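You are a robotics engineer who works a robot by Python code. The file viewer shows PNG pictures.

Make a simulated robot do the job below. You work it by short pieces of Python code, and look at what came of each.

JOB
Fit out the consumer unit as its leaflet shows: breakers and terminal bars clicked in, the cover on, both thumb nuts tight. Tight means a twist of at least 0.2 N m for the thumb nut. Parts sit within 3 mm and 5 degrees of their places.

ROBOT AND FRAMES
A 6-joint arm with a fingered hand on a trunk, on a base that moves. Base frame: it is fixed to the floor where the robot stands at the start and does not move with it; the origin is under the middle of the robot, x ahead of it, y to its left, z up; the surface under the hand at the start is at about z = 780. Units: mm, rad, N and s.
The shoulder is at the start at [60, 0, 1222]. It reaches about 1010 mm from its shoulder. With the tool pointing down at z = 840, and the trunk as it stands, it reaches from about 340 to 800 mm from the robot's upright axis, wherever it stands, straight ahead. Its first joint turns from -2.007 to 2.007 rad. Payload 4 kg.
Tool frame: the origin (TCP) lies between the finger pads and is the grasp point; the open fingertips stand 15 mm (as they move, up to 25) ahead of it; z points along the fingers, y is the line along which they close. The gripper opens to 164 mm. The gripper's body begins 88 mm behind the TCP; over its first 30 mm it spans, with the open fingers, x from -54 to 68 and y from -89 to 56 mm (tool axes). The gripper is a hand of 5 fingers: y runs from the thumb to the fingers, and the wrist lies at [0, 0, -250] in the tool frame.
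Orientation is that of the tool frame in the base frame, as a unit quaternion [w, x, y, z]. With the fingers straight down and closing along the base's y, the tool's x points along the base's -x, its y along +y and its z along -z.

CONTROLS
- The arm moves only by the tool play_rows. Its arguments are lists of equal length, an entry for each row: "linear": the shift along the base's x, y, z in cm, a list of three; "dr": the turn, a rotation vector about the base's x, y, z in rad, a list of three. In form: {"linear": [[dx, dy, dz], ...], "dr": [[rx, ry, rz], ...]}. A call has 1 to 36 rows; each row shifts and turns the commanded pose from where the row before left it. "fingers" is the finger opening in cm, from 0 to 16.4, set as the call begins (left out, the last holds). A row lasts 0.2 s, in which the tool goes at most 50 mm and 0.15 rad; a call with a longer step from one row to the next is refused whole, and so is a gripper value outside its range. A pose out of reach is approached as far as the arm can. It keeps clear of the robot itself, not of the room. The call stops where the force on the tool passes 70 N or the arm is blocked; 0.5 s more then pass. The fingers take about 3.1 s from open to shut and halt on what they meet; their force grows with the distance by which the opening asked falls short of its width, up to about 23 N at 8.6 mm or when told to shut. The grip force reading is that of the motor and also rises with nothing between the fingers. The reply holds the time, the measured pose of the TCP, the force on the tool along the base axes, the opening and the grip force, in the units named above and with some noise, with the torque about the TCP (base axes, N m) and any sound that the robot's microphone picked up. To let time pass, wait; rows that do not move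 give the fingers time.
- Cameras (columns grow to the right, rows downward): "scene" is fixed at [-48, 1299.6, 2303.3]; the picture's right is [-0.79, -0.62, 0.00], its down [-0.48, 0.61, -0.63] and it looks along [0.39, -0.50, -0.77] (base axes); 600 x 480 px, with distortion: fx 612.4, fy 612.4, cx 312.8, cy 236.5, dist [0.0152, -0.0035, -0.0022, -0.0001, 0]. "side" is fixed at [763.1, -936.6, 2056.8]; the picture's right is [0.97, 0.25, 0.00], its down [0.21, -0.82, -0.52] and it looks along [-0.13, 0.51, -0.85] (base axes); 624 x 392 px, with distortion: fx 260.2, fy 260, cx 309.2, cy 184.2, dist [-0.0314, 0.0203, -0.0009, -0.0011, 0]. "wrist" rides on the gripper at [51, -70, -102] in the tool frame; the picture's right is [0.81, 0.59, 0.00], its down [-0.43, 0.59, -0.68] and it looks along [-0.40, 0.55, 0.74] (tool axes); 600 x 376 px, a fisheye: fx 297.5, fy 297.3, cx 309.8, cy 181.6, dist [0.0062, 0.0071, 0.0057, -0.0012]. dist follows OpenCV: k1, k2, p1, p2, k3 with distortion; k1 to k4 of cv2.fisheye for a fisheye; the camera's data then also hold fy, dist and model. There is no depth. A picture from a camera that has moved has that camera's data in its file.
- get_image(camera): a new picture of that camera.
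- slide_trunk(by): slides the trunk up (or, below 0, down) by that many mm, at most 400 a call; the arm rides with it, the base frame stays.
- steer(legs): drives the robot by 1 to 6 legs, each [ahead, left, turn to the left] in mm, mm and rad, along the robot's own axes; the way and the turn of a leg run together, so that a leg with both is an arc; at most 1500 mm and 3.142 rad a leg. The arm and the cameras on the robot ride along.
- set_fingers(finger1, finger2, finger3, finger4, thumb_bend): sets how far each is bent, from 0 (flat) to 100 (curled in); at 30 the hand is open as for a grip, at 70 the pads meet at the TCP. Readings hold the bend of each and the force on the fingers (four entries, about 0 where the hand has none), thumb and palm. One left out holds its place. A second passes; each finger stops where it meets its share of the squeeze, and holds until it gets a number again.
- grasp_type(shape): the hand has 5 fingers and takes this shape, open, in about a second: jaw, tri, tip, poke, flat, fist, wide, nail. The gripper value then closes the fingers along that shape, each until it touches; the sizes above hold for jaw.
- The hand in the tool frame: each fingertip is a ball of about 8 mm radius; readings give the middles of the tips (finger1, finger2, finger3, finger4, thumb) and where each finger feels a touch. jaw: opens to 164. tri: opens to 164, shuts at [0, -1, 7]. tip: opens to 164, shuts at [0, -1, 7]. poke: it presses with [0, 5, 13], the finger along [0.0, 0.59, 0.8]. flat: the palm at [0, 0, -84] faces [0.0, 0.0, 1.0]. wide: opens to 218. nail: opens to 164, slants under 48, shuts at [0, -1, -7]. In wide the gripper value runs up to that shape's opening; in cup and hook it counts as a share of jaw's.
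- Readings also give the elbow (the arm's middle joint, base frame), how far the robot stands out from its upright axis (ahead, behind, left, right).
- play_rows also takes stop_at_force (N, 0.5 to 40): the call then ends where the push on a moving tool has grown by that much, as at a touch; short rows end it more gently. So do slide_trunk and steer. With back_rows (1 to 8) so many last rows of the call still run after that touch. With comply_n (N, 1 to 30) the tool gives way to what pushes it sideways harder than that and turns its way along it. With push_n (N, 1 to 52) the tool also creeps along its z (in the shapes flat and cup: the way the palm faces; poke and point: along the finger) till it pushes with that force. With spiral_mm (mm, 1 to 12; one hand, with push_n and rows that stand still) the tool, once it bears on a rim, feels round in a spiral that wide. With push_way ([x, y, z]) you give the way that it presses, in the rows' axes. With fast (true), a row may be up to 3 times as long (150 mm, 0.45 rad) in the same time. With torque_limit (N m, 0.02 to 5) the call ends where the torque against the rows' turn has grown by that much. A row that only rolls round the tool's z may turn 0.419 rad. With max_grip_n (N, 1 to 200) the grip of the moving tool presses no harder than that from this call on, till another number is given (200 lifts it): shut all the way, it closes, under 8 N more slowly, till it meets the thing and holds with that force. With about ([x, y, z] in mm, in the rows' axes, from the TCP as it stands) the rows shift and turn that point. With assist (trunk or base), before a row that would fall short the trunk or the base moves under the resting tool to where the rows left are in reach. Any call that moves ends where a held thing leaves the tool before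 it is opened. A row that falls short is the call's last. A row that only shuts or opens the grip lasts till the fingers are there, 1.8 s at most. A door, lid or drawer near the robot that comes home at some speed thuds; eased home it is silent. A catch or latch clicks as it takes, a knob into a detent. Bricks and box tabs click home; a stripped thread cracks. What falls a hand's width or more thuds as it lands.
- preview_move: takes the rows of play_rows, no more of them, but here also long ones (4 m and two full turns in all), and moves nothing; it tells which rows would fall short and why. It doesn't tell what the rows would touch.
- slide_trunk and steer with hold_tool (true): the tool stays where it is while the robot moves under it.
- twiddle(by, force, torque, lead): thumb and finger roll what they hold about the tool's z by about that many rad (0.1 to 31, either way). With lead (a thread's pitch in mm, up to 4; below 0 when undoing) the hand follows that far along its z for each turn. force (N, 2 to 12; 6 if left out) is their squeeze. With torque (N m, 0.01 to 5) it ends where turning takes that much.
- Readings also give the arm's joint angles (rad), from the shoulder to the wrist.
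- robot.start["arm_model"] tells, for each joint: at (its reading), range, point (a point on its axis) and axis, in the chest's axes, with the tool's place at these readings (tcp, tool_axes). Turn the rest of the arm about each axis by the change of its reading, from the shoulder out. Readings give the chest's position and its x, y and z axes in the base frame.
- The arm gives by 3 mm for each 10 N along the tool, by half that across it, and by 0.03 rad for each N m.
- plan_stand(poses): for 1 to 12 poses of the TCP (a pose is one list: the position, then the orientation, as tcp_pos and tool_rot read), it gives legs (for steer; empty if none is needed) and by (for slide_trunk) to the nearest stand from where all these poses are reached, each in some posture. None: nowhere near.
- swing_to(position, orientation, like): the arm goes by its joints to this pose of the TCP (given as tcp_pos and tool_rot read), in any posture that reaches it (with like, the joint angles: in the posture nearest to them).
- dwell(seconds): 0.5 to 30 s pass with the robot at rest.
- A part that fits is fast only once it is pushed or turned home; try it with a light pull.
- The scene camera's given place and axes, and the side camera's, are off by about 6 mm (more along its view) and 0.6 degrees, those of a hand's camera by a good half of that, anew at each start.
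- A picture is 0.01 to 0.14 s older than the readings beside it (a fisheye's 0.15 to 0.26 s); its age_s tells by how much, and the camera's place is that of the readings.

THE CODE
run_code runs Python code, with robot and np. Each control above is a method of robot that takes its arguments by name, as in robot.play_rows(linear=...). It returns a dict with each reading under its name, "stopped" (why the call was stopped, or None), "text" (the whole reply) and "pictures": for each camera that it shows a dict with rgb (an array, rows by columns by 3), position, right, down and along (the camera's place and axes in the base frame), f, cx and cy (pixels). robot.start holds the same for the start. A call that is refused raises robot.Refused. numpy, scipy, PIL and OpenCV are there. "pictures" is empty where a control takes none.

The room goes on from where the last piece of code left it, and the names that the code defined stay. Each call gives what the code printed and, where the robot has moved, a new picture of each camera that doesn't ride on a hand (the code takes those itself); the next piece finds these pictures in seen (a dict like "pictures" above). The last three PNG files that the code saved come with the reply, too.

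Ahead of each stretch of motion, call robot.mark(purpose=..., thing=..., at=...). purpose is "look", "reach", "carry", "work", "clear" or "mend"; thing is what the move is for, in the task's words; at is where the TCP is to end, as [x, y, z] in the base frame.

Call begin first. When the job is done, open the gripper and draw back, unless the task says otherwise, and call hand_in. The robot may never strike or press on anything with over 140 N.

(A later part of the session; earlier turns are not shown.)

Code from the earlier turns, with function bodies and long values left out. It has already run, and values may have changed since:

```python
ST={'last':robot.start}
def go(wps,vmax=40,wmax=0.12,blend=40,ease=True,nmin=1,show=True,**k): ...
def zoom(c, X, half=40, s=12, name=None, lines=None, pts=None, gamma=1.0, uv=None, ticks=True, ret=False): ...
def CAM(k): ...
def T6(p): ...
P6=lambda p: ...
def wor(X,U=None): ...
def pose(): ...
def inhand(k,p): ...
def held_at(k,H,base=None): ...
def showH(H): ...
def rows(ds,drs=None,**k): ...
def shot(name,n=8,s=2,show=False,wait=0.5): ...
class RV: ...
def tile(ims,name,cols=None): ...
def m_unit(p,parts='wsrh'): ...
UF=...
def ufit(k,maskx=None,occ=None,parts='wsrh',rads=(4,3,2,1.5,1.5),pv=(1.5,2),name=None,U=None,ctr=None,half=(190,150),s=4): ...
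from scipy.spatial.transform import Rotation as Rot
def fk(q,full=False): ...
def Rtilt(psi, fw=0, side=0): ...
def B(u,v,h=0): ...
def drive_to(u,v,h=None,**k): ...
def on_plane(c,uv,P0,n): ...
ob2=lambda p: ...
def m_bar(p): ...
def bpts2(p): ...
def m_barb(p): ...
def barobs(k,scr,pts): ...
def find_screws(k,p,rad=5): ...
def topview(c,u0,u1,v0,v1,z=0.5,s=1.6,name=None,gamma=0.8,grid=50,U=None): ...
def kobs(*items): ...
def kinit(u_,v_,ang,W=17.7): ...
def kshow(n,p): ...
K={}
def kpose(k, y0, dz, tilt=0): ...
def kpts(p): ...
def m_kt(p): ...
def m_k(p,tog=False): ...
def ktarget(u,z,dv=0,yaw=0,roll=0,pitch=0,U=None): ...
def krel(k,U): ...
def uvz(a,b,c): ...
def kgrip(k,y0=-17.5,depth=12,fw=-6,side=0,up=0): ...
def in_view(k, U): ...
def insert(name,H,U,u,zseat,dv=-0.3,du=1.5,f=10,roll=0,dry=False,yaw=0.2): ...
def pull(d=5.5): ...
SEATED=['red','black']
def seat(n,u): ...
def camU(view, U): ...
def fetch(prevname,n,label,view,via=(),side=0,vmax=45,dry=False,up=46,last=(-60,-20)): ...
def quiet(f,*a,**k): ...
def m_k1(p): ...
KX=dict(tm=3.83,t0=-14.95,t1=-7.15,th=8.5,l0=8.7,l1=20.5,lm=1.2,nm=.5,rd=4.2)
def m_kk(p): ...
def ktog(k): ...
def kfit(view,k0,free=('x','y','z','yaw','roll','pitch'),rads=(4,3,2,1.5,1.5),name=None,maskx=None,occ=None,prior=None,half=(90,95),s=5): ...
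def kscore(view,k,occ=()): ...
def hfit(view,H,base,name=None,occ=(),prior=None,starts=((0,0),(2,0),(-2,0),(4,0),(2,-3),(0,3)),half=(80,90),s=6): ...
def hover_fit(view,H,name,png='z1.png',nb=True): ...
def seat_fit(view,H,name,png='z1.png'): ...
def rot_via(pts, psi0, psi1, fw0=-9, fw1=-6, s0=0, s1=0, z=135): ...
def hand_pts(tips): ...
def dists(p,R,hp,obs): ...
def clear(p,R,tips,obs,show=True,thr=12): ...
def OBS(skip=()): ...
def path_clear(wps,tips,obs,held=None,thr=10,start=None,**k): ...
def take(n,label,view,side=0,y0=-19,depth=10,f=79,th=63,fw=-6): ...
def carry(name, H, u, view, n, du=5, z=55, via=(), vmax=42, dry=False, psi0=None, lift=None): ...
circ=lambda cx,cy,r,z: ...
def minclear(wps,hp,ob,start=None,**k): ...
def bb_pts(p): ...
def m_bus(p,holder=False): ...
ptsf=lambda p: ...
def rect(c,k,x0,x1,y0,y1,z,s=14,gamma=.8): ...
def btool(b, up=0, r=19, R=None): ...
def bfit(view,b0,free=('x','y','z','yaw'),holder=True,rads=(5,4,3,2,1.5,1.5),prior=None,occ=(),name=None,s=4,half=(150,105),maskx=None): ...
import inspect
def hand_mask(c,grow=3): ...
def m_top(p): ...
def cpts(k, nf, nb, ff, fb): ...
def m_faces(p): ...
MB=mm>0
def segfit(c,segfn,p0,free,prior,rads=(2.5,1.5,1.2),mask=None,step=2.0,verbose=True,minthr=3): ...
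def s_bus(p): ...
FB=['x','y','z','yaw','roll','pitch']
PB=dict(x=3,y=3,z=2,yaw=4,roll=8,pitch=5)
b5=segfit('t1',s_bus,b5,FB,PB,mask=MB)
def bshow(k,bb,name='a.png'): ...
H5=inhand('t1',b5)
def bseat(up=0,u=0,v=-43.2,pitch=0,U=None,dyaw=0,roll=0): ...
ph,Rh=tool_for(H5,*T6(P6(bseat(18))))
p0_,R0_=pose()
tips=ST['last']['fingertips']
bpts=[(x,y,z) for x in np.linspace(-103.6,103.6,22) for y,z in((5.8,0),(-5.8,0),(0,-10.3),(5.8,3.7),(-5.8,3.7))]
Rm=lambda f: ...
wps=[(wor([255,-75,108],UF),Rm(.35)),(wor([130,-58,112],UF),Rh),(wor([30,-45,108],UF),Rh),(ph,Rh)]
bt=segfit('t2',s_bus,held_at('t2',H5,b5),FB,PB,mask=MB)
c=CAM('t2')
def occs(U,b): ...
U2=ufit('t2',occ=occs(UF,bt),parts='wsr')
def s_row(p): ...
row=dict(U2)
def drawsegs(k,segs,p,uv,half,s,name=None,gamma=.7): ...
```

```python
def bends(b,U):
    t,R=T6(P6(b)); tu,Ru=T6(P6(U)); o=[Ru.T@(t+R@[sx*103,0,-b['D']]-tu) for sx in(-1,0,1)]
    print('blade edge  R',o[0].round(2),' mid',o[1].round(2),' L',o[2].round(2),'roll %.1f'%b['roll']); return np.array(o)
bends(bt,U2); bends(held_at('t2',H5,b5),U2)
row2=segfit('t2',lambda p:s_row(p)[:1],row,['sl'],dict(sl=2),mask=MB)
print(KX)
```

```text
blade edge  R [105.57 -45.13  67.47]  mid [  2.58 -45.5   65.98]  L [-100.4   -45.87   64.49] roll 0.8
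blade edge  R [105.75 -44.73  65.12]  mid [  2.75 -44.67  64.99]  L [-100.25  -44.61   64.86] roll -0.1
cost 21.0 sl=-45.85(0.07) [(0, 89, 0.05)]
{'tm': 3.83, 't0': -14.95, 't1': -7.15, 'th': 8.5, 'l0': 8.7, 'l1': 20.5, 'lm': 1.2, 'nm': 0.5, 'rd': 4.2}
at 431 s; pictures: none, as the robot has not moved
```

```python
d=uvz(-2.6,1.9,-5.0); print(d)
p,R=pose(); robot.mark(purpose='carry',thing='busbar',at=[float(x) for x in p+d+[0,0,-13]])
rows([d*.4,d*.4,d*.2])
c=shot('t3')
bt=segfit('t3',s_bus,held_at('t3',H5,b5),FB,PB,mask=MB); showH(inhand('t3',bt))
U3=ufit('t3',occ=occs(U2,bt),parts='wsr',U=U2)
bends(bt,U3); bends(held_at('t3',H5,b5),U3)
row=dict(row); row.update(U3)
row2=segfit('t3',lambda p:s_row(p)[:1],row,['sl'],dict(sl=2),mask=MB)
drawsegs('t3',s_row(row),row,(280,130),(185,130),5,'a.png');
```

```text
[ 2.48  2.05 -5.  ]
t 431.7 tcp [524.4  76.9 869.7] psi -33.6 z [ 0.04  0.1  -0.99] F [ 0.3  0.3 -0.4] M [-0.01  0.02 -0.04] open 99.5 grip 8.9 ff [0.0, 8.8, 0.0, 0.0, 8.8, 0.1] stop None
   >> touch: [-, [9.6, 12.8, 8.6], -, -, [1.4, -10.2, 7.1]] | joints allow a turn about the tool's z of: [3.665, -2.269]
t 432.2 tcp [524.3  76.8 869.5] psi -33.6 z [ 0.04  0.1  -0.99] F [-0.8 -0.7 -0.6] M [ 0.02 -0.02 -0.01] open 99.5 grip 8.3 ff [0.0, 8.6, 0.0, 0.0, 8.8, 0.0] stop None
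   >> mean force: [0.01, 0.27, -0.88] | touch: [-, [9.9, 12.8, 8.2], -, -, [1.8, -10.4, 7.3]]
t3 rest tcp [523.93  77.52 868.65] psi -33.57 z [ 37.7 100.8]
cost 15.1 x=520.65(0.37) y=82.42(0.57) z=850.30(0.66) yaw=76.19(0.34) roll=0.83(0.83) pitch=0.70(0.56) [(0, 33, 0.01), (1, 29, 0.22), (2, 26, 0.04), (3, 13, -0.51), (4, 3, -0.01), (5, 3, 0.27), (6, 7, 0.0), (7, 8, -0.51)]
in hand t [ 5.    0.34 18.61] rot(deg) [109.74   1.56   6.83]
n [359] cost 20.6 
    t3 [ 1.   -0.91  0.95  0.8   1.21 -0.25]
blade edge  R [103.04 -41.99  62.14]  mid [  0.05 -42.49  60.81]  L [-102.94  -42.99   59.48] roll 0.8
blade edge  R [103.03 -41.69  59.97]  mid [  0.03 -41.65  59.84]  L [-102.97  -41.61   59.71] roll -0.1
cost 15.5 sl=-46.02(0.06) [(0, 93, 0.01)]
at 432 s; pictures: scene, side, a.png
```

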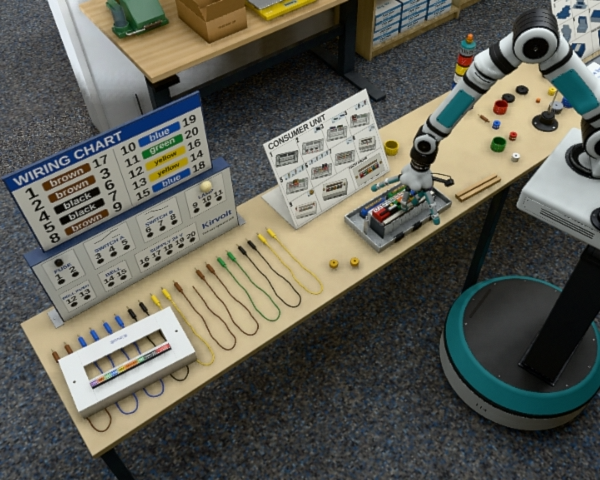

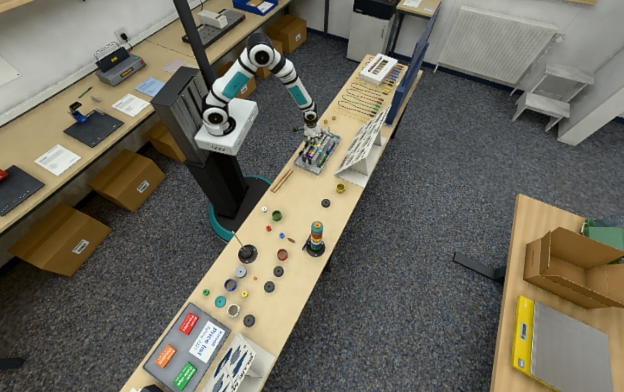

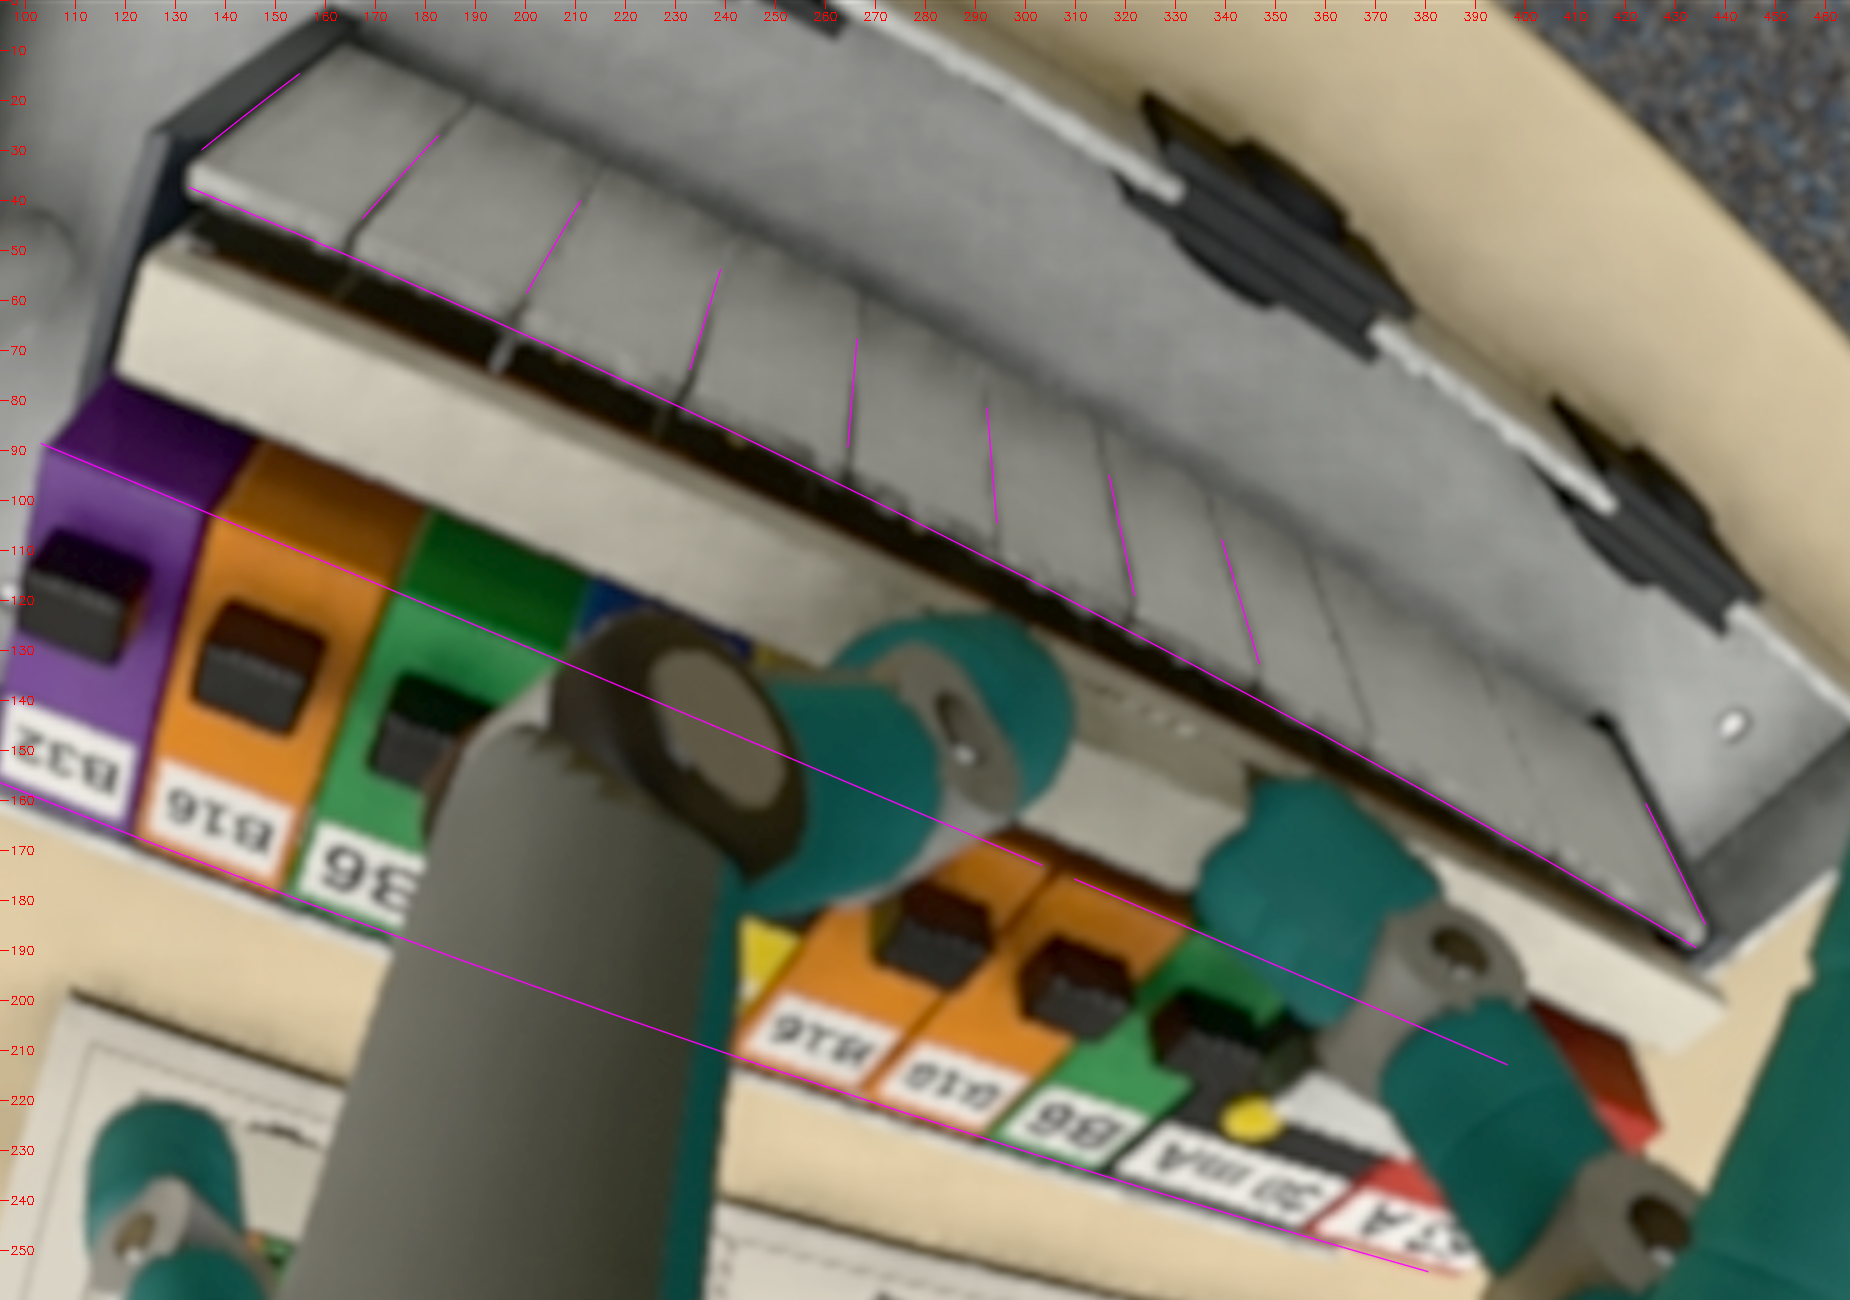

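```python
rows([uvz(0,-1.2,-0.5)]+[[0,0,-1.5]]*8,stop_at_force=2.5)
c=shot('t4')
bt=segfit('t4',s_bus,held_at('t4',H5,b5),FB,PB,mask=MB,rads=(5,3,2,1.5,1.2)); showH(inhand('t4',bt))
U4=ufit('t4',occ=occs(U3,bt),parts='wsr',U=U3)
bends(bt,U4)
row=dict(row); row.update(U4)
row2=segfit('t4',lambda p:s_row(p)[:1],row,['sl'],dict(sl=2),mask=MB)
zoom(CAM('t4'),None,(185,130),5,uv=(280,130),gamma=.7,name='a.png');
```

```text
t 434.6 tcp [524.3  78.8 861.5] psi -33.6 z [ 0.04  0.1  -0.99] F [0.4 1.6 5.4] M [-0.07  0.   -0.01] open 99.5 grip 7.6 ff [0.0, 5.2, 0.0, 0.1, 9.2, 0.0] stop stopped in row 9: the force on the tool changed by as much as was asked; the commanded pose now lies on the row's line, as far along as the tool got
   >> touch: [-, [9.3, 10.6, 8.8], -, -, [-1.7, -16.0, 13.2]] | joints allow a turn about the tool's z of: [3.665, -2.269] | stopped in row 9: the force on the tool changed by as much as was asked; the commanded pose now lies on the row's line, as far along as the tool got
t 435.1 tcp [523.6  78.5 861. ] psi -33.6 z [ 0.04  0.1  -0.99] F [0.1 3.  6.8] M [-0.07  0.09 -0.01] open 99.5 grip 7.7 ff [0.1, 5.8, 0.1, 0.0, 9.7, 0.0] stop None
   >> mean force: [0.36, 2.16, 6.19] | touch: [-, [9.6, 10.4, 10.4], -, -, [-2.2, -17.3, 13.2]]
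t4 rest tcp [523.6   78.73 861.4 ] psi -33.48 z [40.9 99.9]
cost 10.1 x=518.51(0.32) y=81.04(0.58) z=841.79(0.61) yaw=76.19(0.33) roll=1.61(0.71) pitch=-0.35(0.54) [(0, 36, -0.02), (1, 28, 0.11), (2, 35, 0.04), (3, 13, -0.09), (4, 3, 0.0), (5, 3, 0.26), (6, 6, -0.04), (7, 6, -0.11)]
in hand t [ 5.12 -2.96 19.52] rot(deg) [109.65   2.52   5.78]
n [354] cost 19.7 
    t4 [-1.44 -0.04  1.8   0.07  0.96  0.09]
blade edge  R [105.24 -45.23  53.59]  mid [  2.24 -45.66  54.08]  L [-100.76  -46.09   54.57] roll 1.6
cost 8.8 sl=-45.15(0.07) [(0, 67, -0.06)]
a.png origin (95, 0) scale 5
at 435 s; pictures: scene, side, a.png
```

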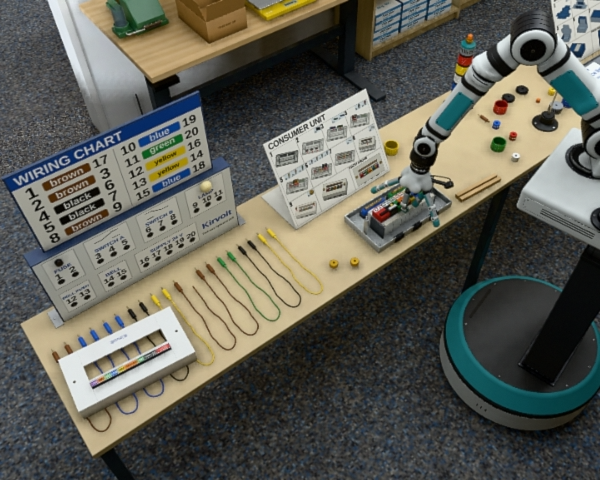

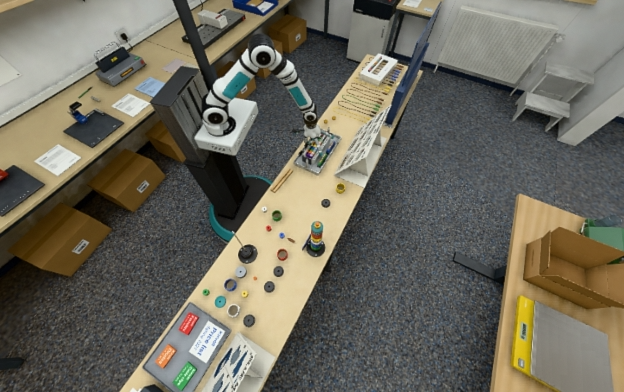

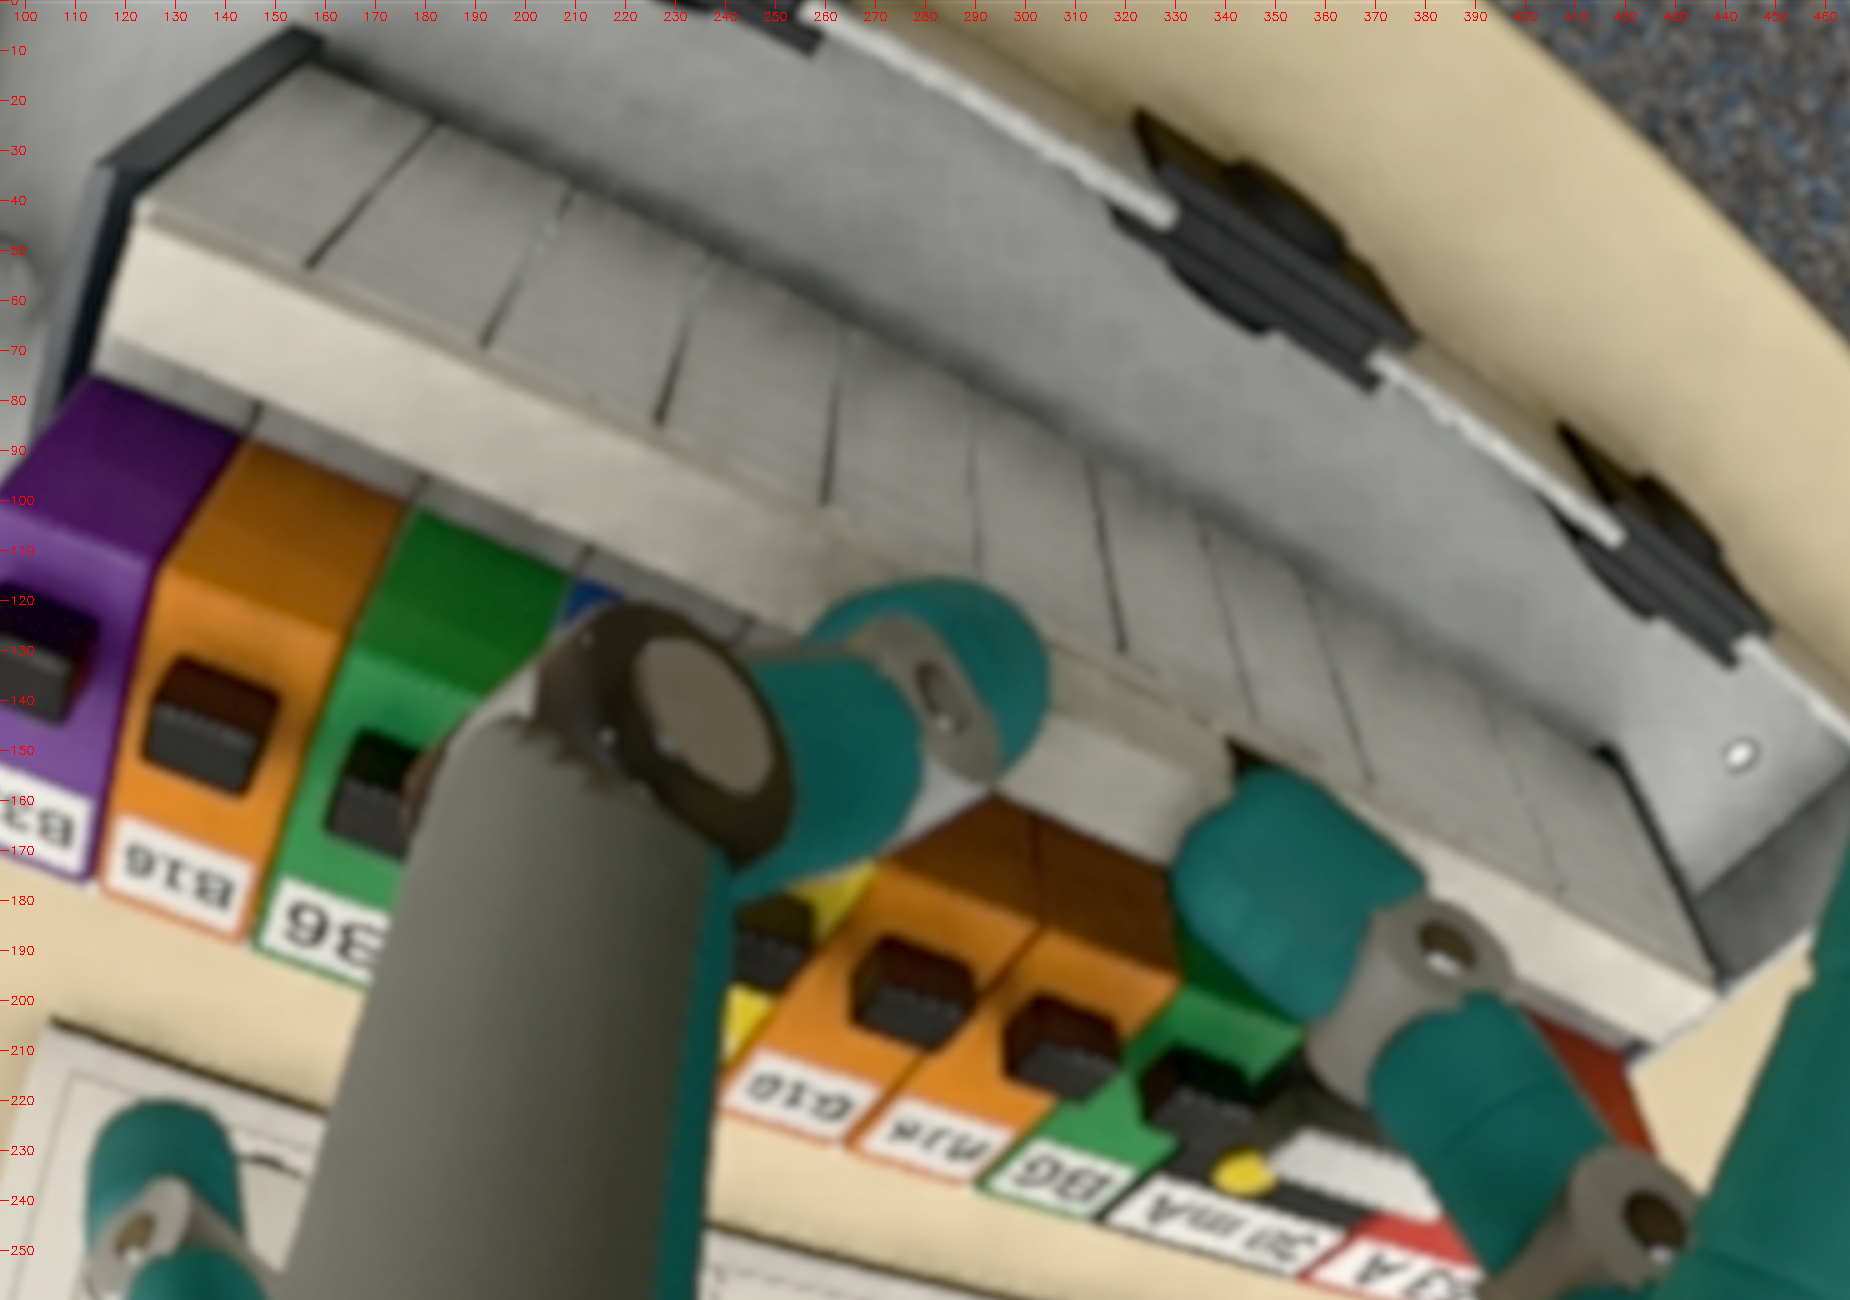

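```python
def s_row2(p):
    f,sl,H,G,nf=p['f'],p['sl'],p['Hs'],p['Gs'],-7.95-22
    S=[[(55,nf,G),(107,nf,G)],[(-17,nf,G),(17,nf,G)],[(55,nf,H),(107,nf,H)],[(-70,nf+44,G),(17,nf+44,G)],[(55,nf+44,G),(89,nf+44,G)]]
    S+=[[(107.85,f,H-3),(107.85,f,H-36)],[(-107.85,f,H-3),(-107.85,f,H-36)],[(107.35,nf,H+1),(107.35,nf,G)],[(90,nf,H+1),(90,nf,G)],[(72,nf,H+1),(72,nf,G)],[(90,nf,G),(90,nf+28,G)],[(72,nf,G),(72,nf+28,G)],[(-18,nf,H+10),(-18,nf,G)],[(-18,nf,G),(-18,nf+28,G)],[(-107.35,nf,H+3),(-107.35,nf,G)],[(-106,nf,G),(-98,nf,G)],[(20,f,14.2),(107,f,14.2)]]
    return S
ROW={}
for k,U in(('t2',U2),('t3',U3),('t4',U4)):
    r_=dict(row); r_.update(U)
    S_=(lambda p:s_row2(p)) if k=='t4' else (lambda p:[s for i,s in enumerate(s_row2(p)) if i not in(1,2,12)]+s_row(p)[:1])
    ROW[k]=segfit(k,S_,r_,FB,dict(x=2,y=2,z=2,yaw=.3,roll=.3,pitch=.3),mask=MB,rads=(2,1.5,1.2))
    print({a:round(ROW[k][a]-U[a],2) for a in FB})
    bb=segfit(k,s_bus,held_at(k,H5,b5) if k!='t4' else bt,FB,PB,mask=MB,verbose=False); bends(bb,ROW[k])
drawsegs('t4',s_row2(ROW['t4']),ROW['t4'],(265,130),(185,130),5,'a.png');
c=CAM('t4'); tile([zoom(c,None,(30,28),14,uv=(130,55),gamma=.8),zoom(c,None,(30,28),14,uv=(422,192),gamma=.8)],'b.png')
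```

```text
cost 46.8 x=563.37(0.13) y=71.18(0.12) z=778.18(0.14) yaw=-104.08(0.06) roll=-0.45(0.11) pitch=-0.01(0.09) [(0, 24, 0.08), (1, 39, -0.06), (2, 14, -0.12), (3, 14, 0.18), (4, 14, -0.05), (5, 6, 0.05), (6, 7, 0.08), (7, 6, -0.21), (8, 12, 0.34), (9, 12, -0.42), (10, 8, 0.91), (11, 8, 0.01), (12, 2, 0.05), (13, 41, 0.08), (14, 90, 0.16)]
{'x': np.float64(0.49), 'y': np.float64(0.21), 'z': np.float64(-2.06), 'yaw': np.float64(0.08), 'roll': np.float64(-0.46), 'pitch': np.float64(-0.04)}
blade edge  R [105.88 -46.25  69.08]  mid [  2.89 -46.47  67.67]  L [-100.1   -46.69   66.25] roll 0.8
cost 48.7 x=562.14(0.12) y=72.26(0.12) z=777.21(0.13) yaw=-104.06(0.06) roll=-0.40(0.10) pitch=-0.04(0.09) [(0, 24, -0.01), (1, 40, -0.05), (2, 15, -0.12), (3, 14, 0.18), (4, 14, -0.12), (5, 8, 0.05), (6, 7, 0.13), (7, 7, -0.21), (8, 12, 0.32), (9, 12, -0.93), (10, 8, 0.81), (11, 8, -0.06), (12, 2, 0.03), (13, 41, 0.1), (14, 93, 0.07)]
{'x': np.float64(0.47), 'y': np.float64(0.17), 'z': np.float64(-1.98), 'yaw': np.float64(0.03), 'roll': np.float64(-0.35), 'pitch': np.float64(-0.08)}
blade edge  R [103.38 -42.86  63.72]  mid [  0.39 -43.3   62.53]  L [-102.61  -43.74   61.34] roll 0.8
cost 48.2 x=562.61(0.12) y=71.44(0.11) z=777.73(0.13) yaw=-104.00(0.06) roll=-0.56(0.12) pitch=-0.19(0.09) [(0, 24, -0.18), (1, 14, 0.23), (2, 24, 1.01), (3, 39, -0.05), (4, 15, -0.28), (5, 14, 0.19), (6, 14, -0.02), (7, 8, -0.38), (8, 9, 0.02), (9, 8, 0.16), (10, 12, -0.03), (11, 12, 0.46), (12, 3, 0.3), (13, 7, 0.88), (14, 6, -0.01), (16, 41, 0.06)]
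{'x': np.float64(-0.42), 'y': np.float64(-0.9), 'z': np.float64(0.34), 'yaw': np.float64(0.06), 'roll': np.float64(-0.49), 'pitch': np.float64(-0.26)}
blade edge  R [104.55 -45.43  52.15]  mid [  1.56 -45.88  53.27]  L [-101.44  -46.32   54.4 ] roll 1.6
at 435 s; pictures: a.png, b.png
```

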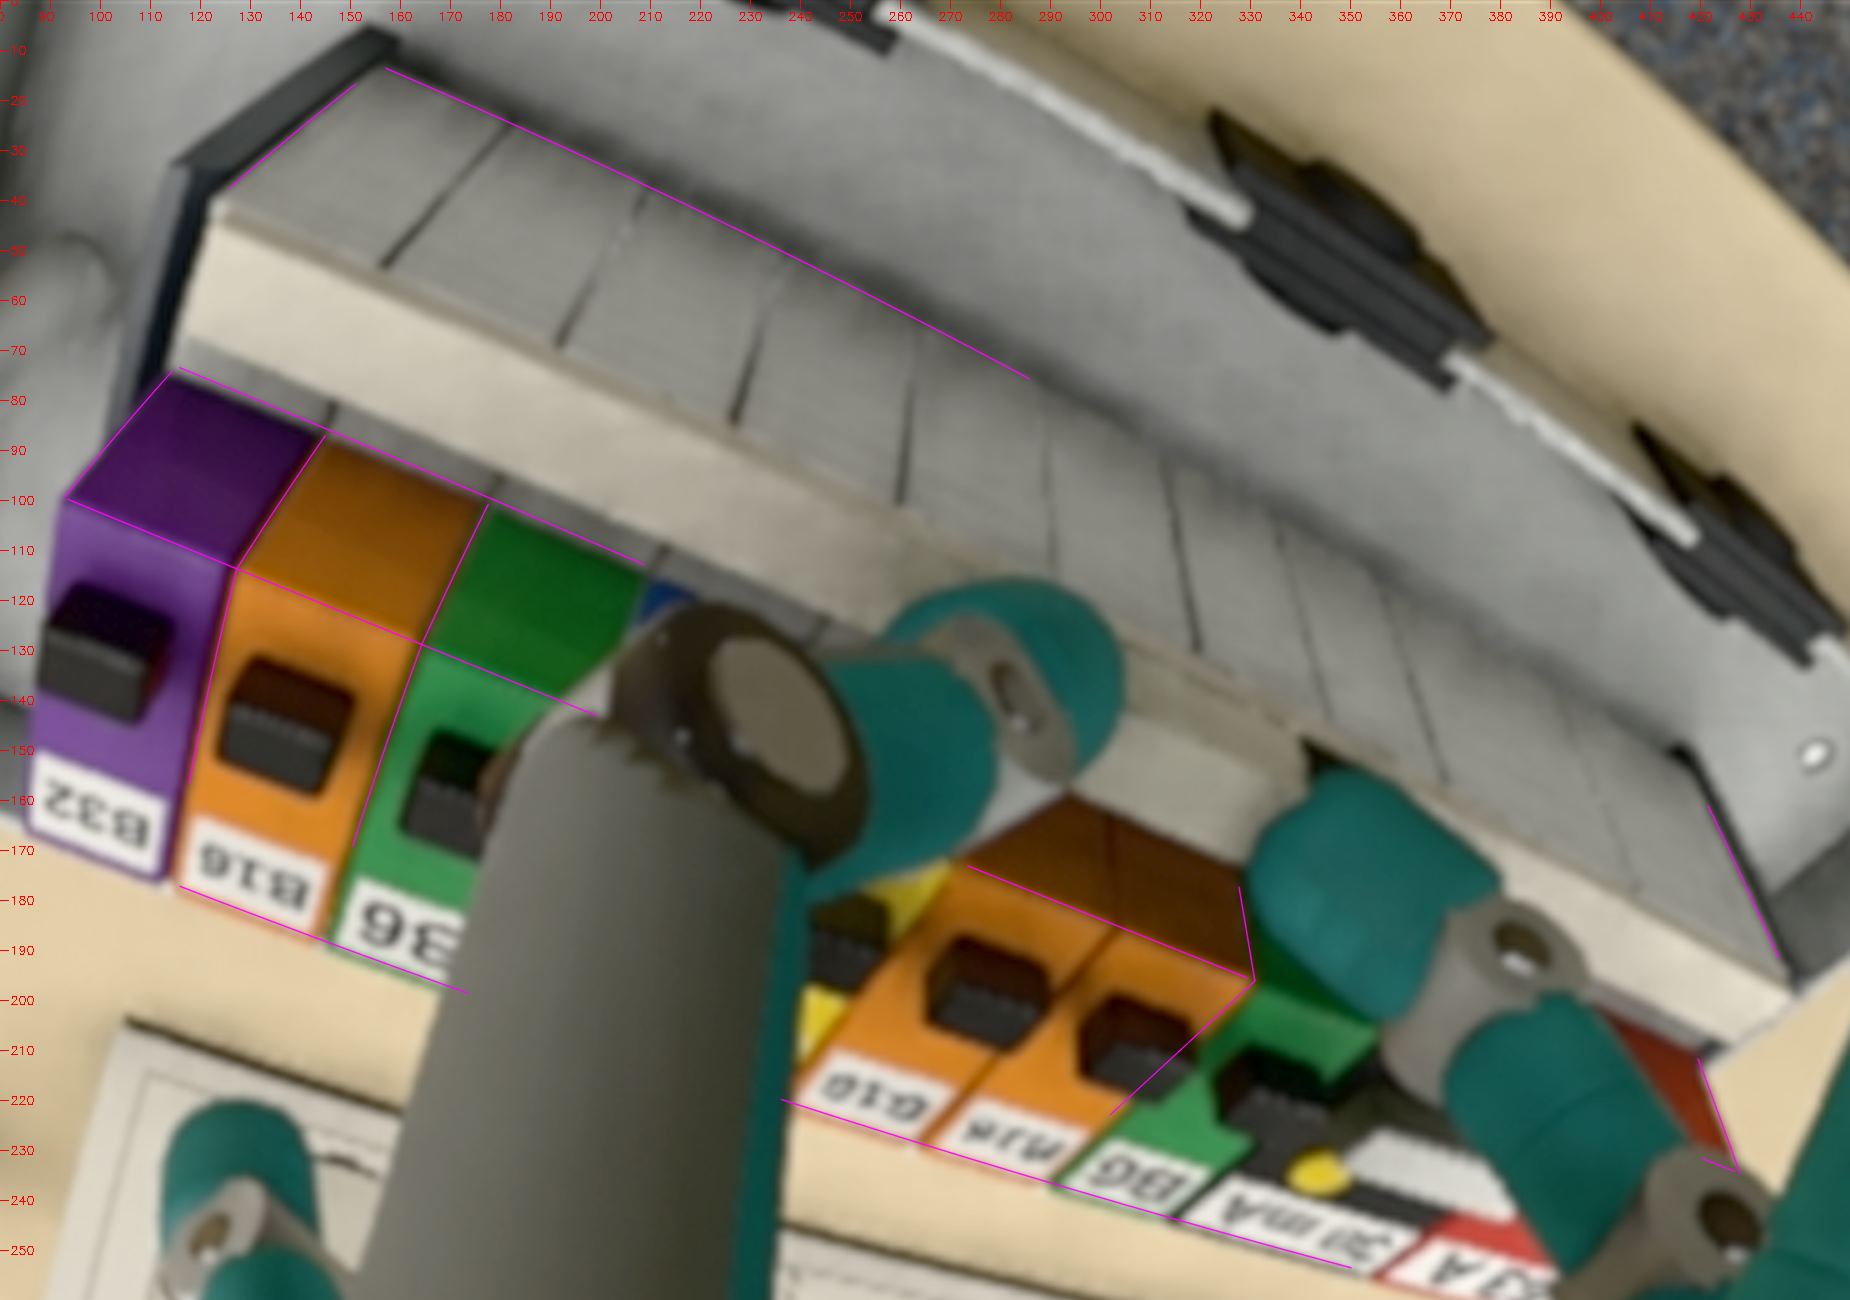

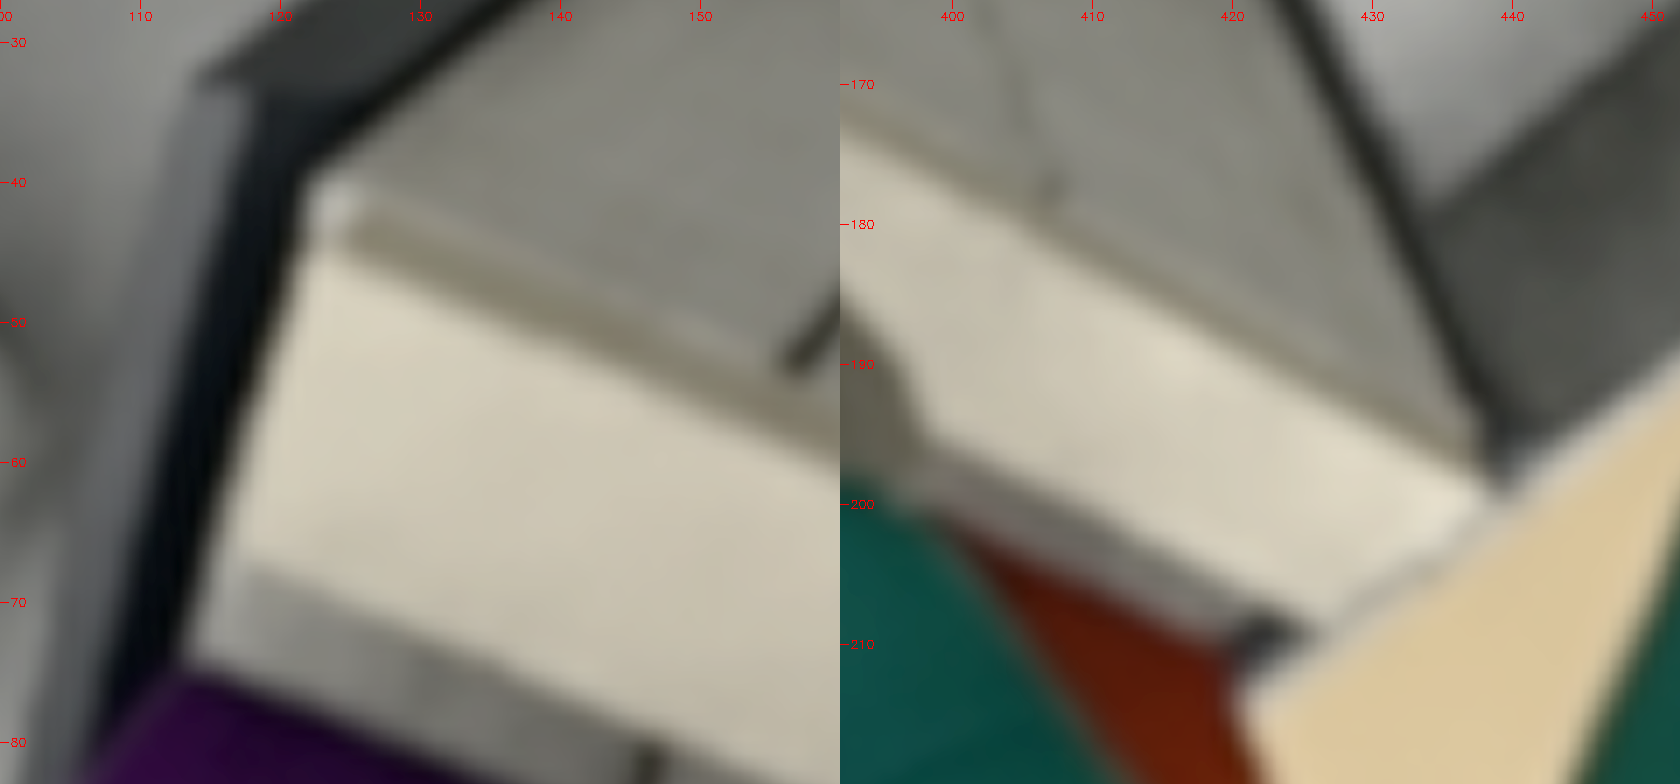

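```python
p,R=pose(); robot.mark(purpose='work',thing='busbar',at=[float(x) for x in p+[0,0,-5]])
rows([[0,0,-1.2]]*7,stop_at_force=12)
c=shot('t5')
print(ST['last']['fingertips'])
def busrel(k,b0,U0):
    r_=dict(row); r_.update({a:U0[a] for a in FB})
    Rw=segfit(k,s_row2,r_,FB,dict(x=2,y=2,z=2,yaw=.3,roll=.3,pitch=.3),mask=MB,rads=(4,3,2,1.5,1.2),verbose=False)
    bb=segfit(k,s_bus,b0,FB,PB,mask=MB,rads=(4,3,2,1.5,1.2)); bends(bb,Rw); return bb,Rw
bt5,RW5=busrel('t5',bt,ROW['t4'])
drawsegs('t5',s_row2(RW5),RW5,(265,130),(185,130),5,'a.png');
c=CAM('t5'); tile([zoom(c,None,(30,28),14,uv=(125,55),gamma=.8),zoom(c,None,(30,28),14,uv=(422,194),gamma=.8)],'b.png')
```

```text
t 436.8 tcp [523.6  79.  860.6] psi -33.6 z [ 0.04  0.1  -0.99] F [0.3 1.2 1.1] M [-0.01 -0.01  0.02] open 99.4 grip 5.2 ff [0.0, 5.0, 0.1, 0.0, 5.1, 0.0] stop stopped in row 6: the force on the tool changed by as much as was asked; the commanded pose now lies on the row's line, as far along as the tool got
   >> touch: [-, [8.6, 10.0, 9.1], -, -, [-0.9, -14.9, 11.3]] | joints allow a turn about the tool's z of: [3.665, -2.269] | stopped in row 6: the force on the tool changed by as much as was asked; the commanded pose now lies on the row's line, as far along as the tool got
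t 437.3 tcp [522.6  77.6 860.7] psi -33.7 z [ 0.04  0.1  -0.99] F [ 1.1 -1.   6.5] M [-0.08  0.06  0.  ] open 99.4 grip 8.5 ff [0.0, 6.0, 0.0, 0.0, 11.6, 0.1] stop None
   >> mean force: [0.37, 1.13, 4.02] | touch: [-, [9.2, 9.8, 9.2], -, -, [-1.5, -16.2, 11.8]]
t5 rest tcp [524.28  77.4  861.43] psi -33.70 z [40.5 99.6]
[[112.1, -35.6, -11.5], [11.1, 14.4, 9.3], [-69.0, 95.1, -9.8], [-111.4, -36.5, -10.1], [-0.7, -17.5, 6.9]]
cost 9.7 x=519.00(0.30) y=78.92(0.59) z=842.26(0.59) yaw=76.05(0.32) roll=0.94(0.71) pitch=-0.28(0.52) [(0, 37, -0.0), (1, 28, 0.03), (2, 35, 0.05), (3, 13, 0.0), (4, 3, 0.02), (5, 3, 0.02), (6, 7, 0.2), (7, 5, -0.33)]
blade edge  R [105.98 -45.12  52.06]  mid [  2.98 -45.46  52.92]  L [-100.02  -45.8    53.78] roll 0.9
at 437 s; pictures: scene, side, a.png, b.png
```

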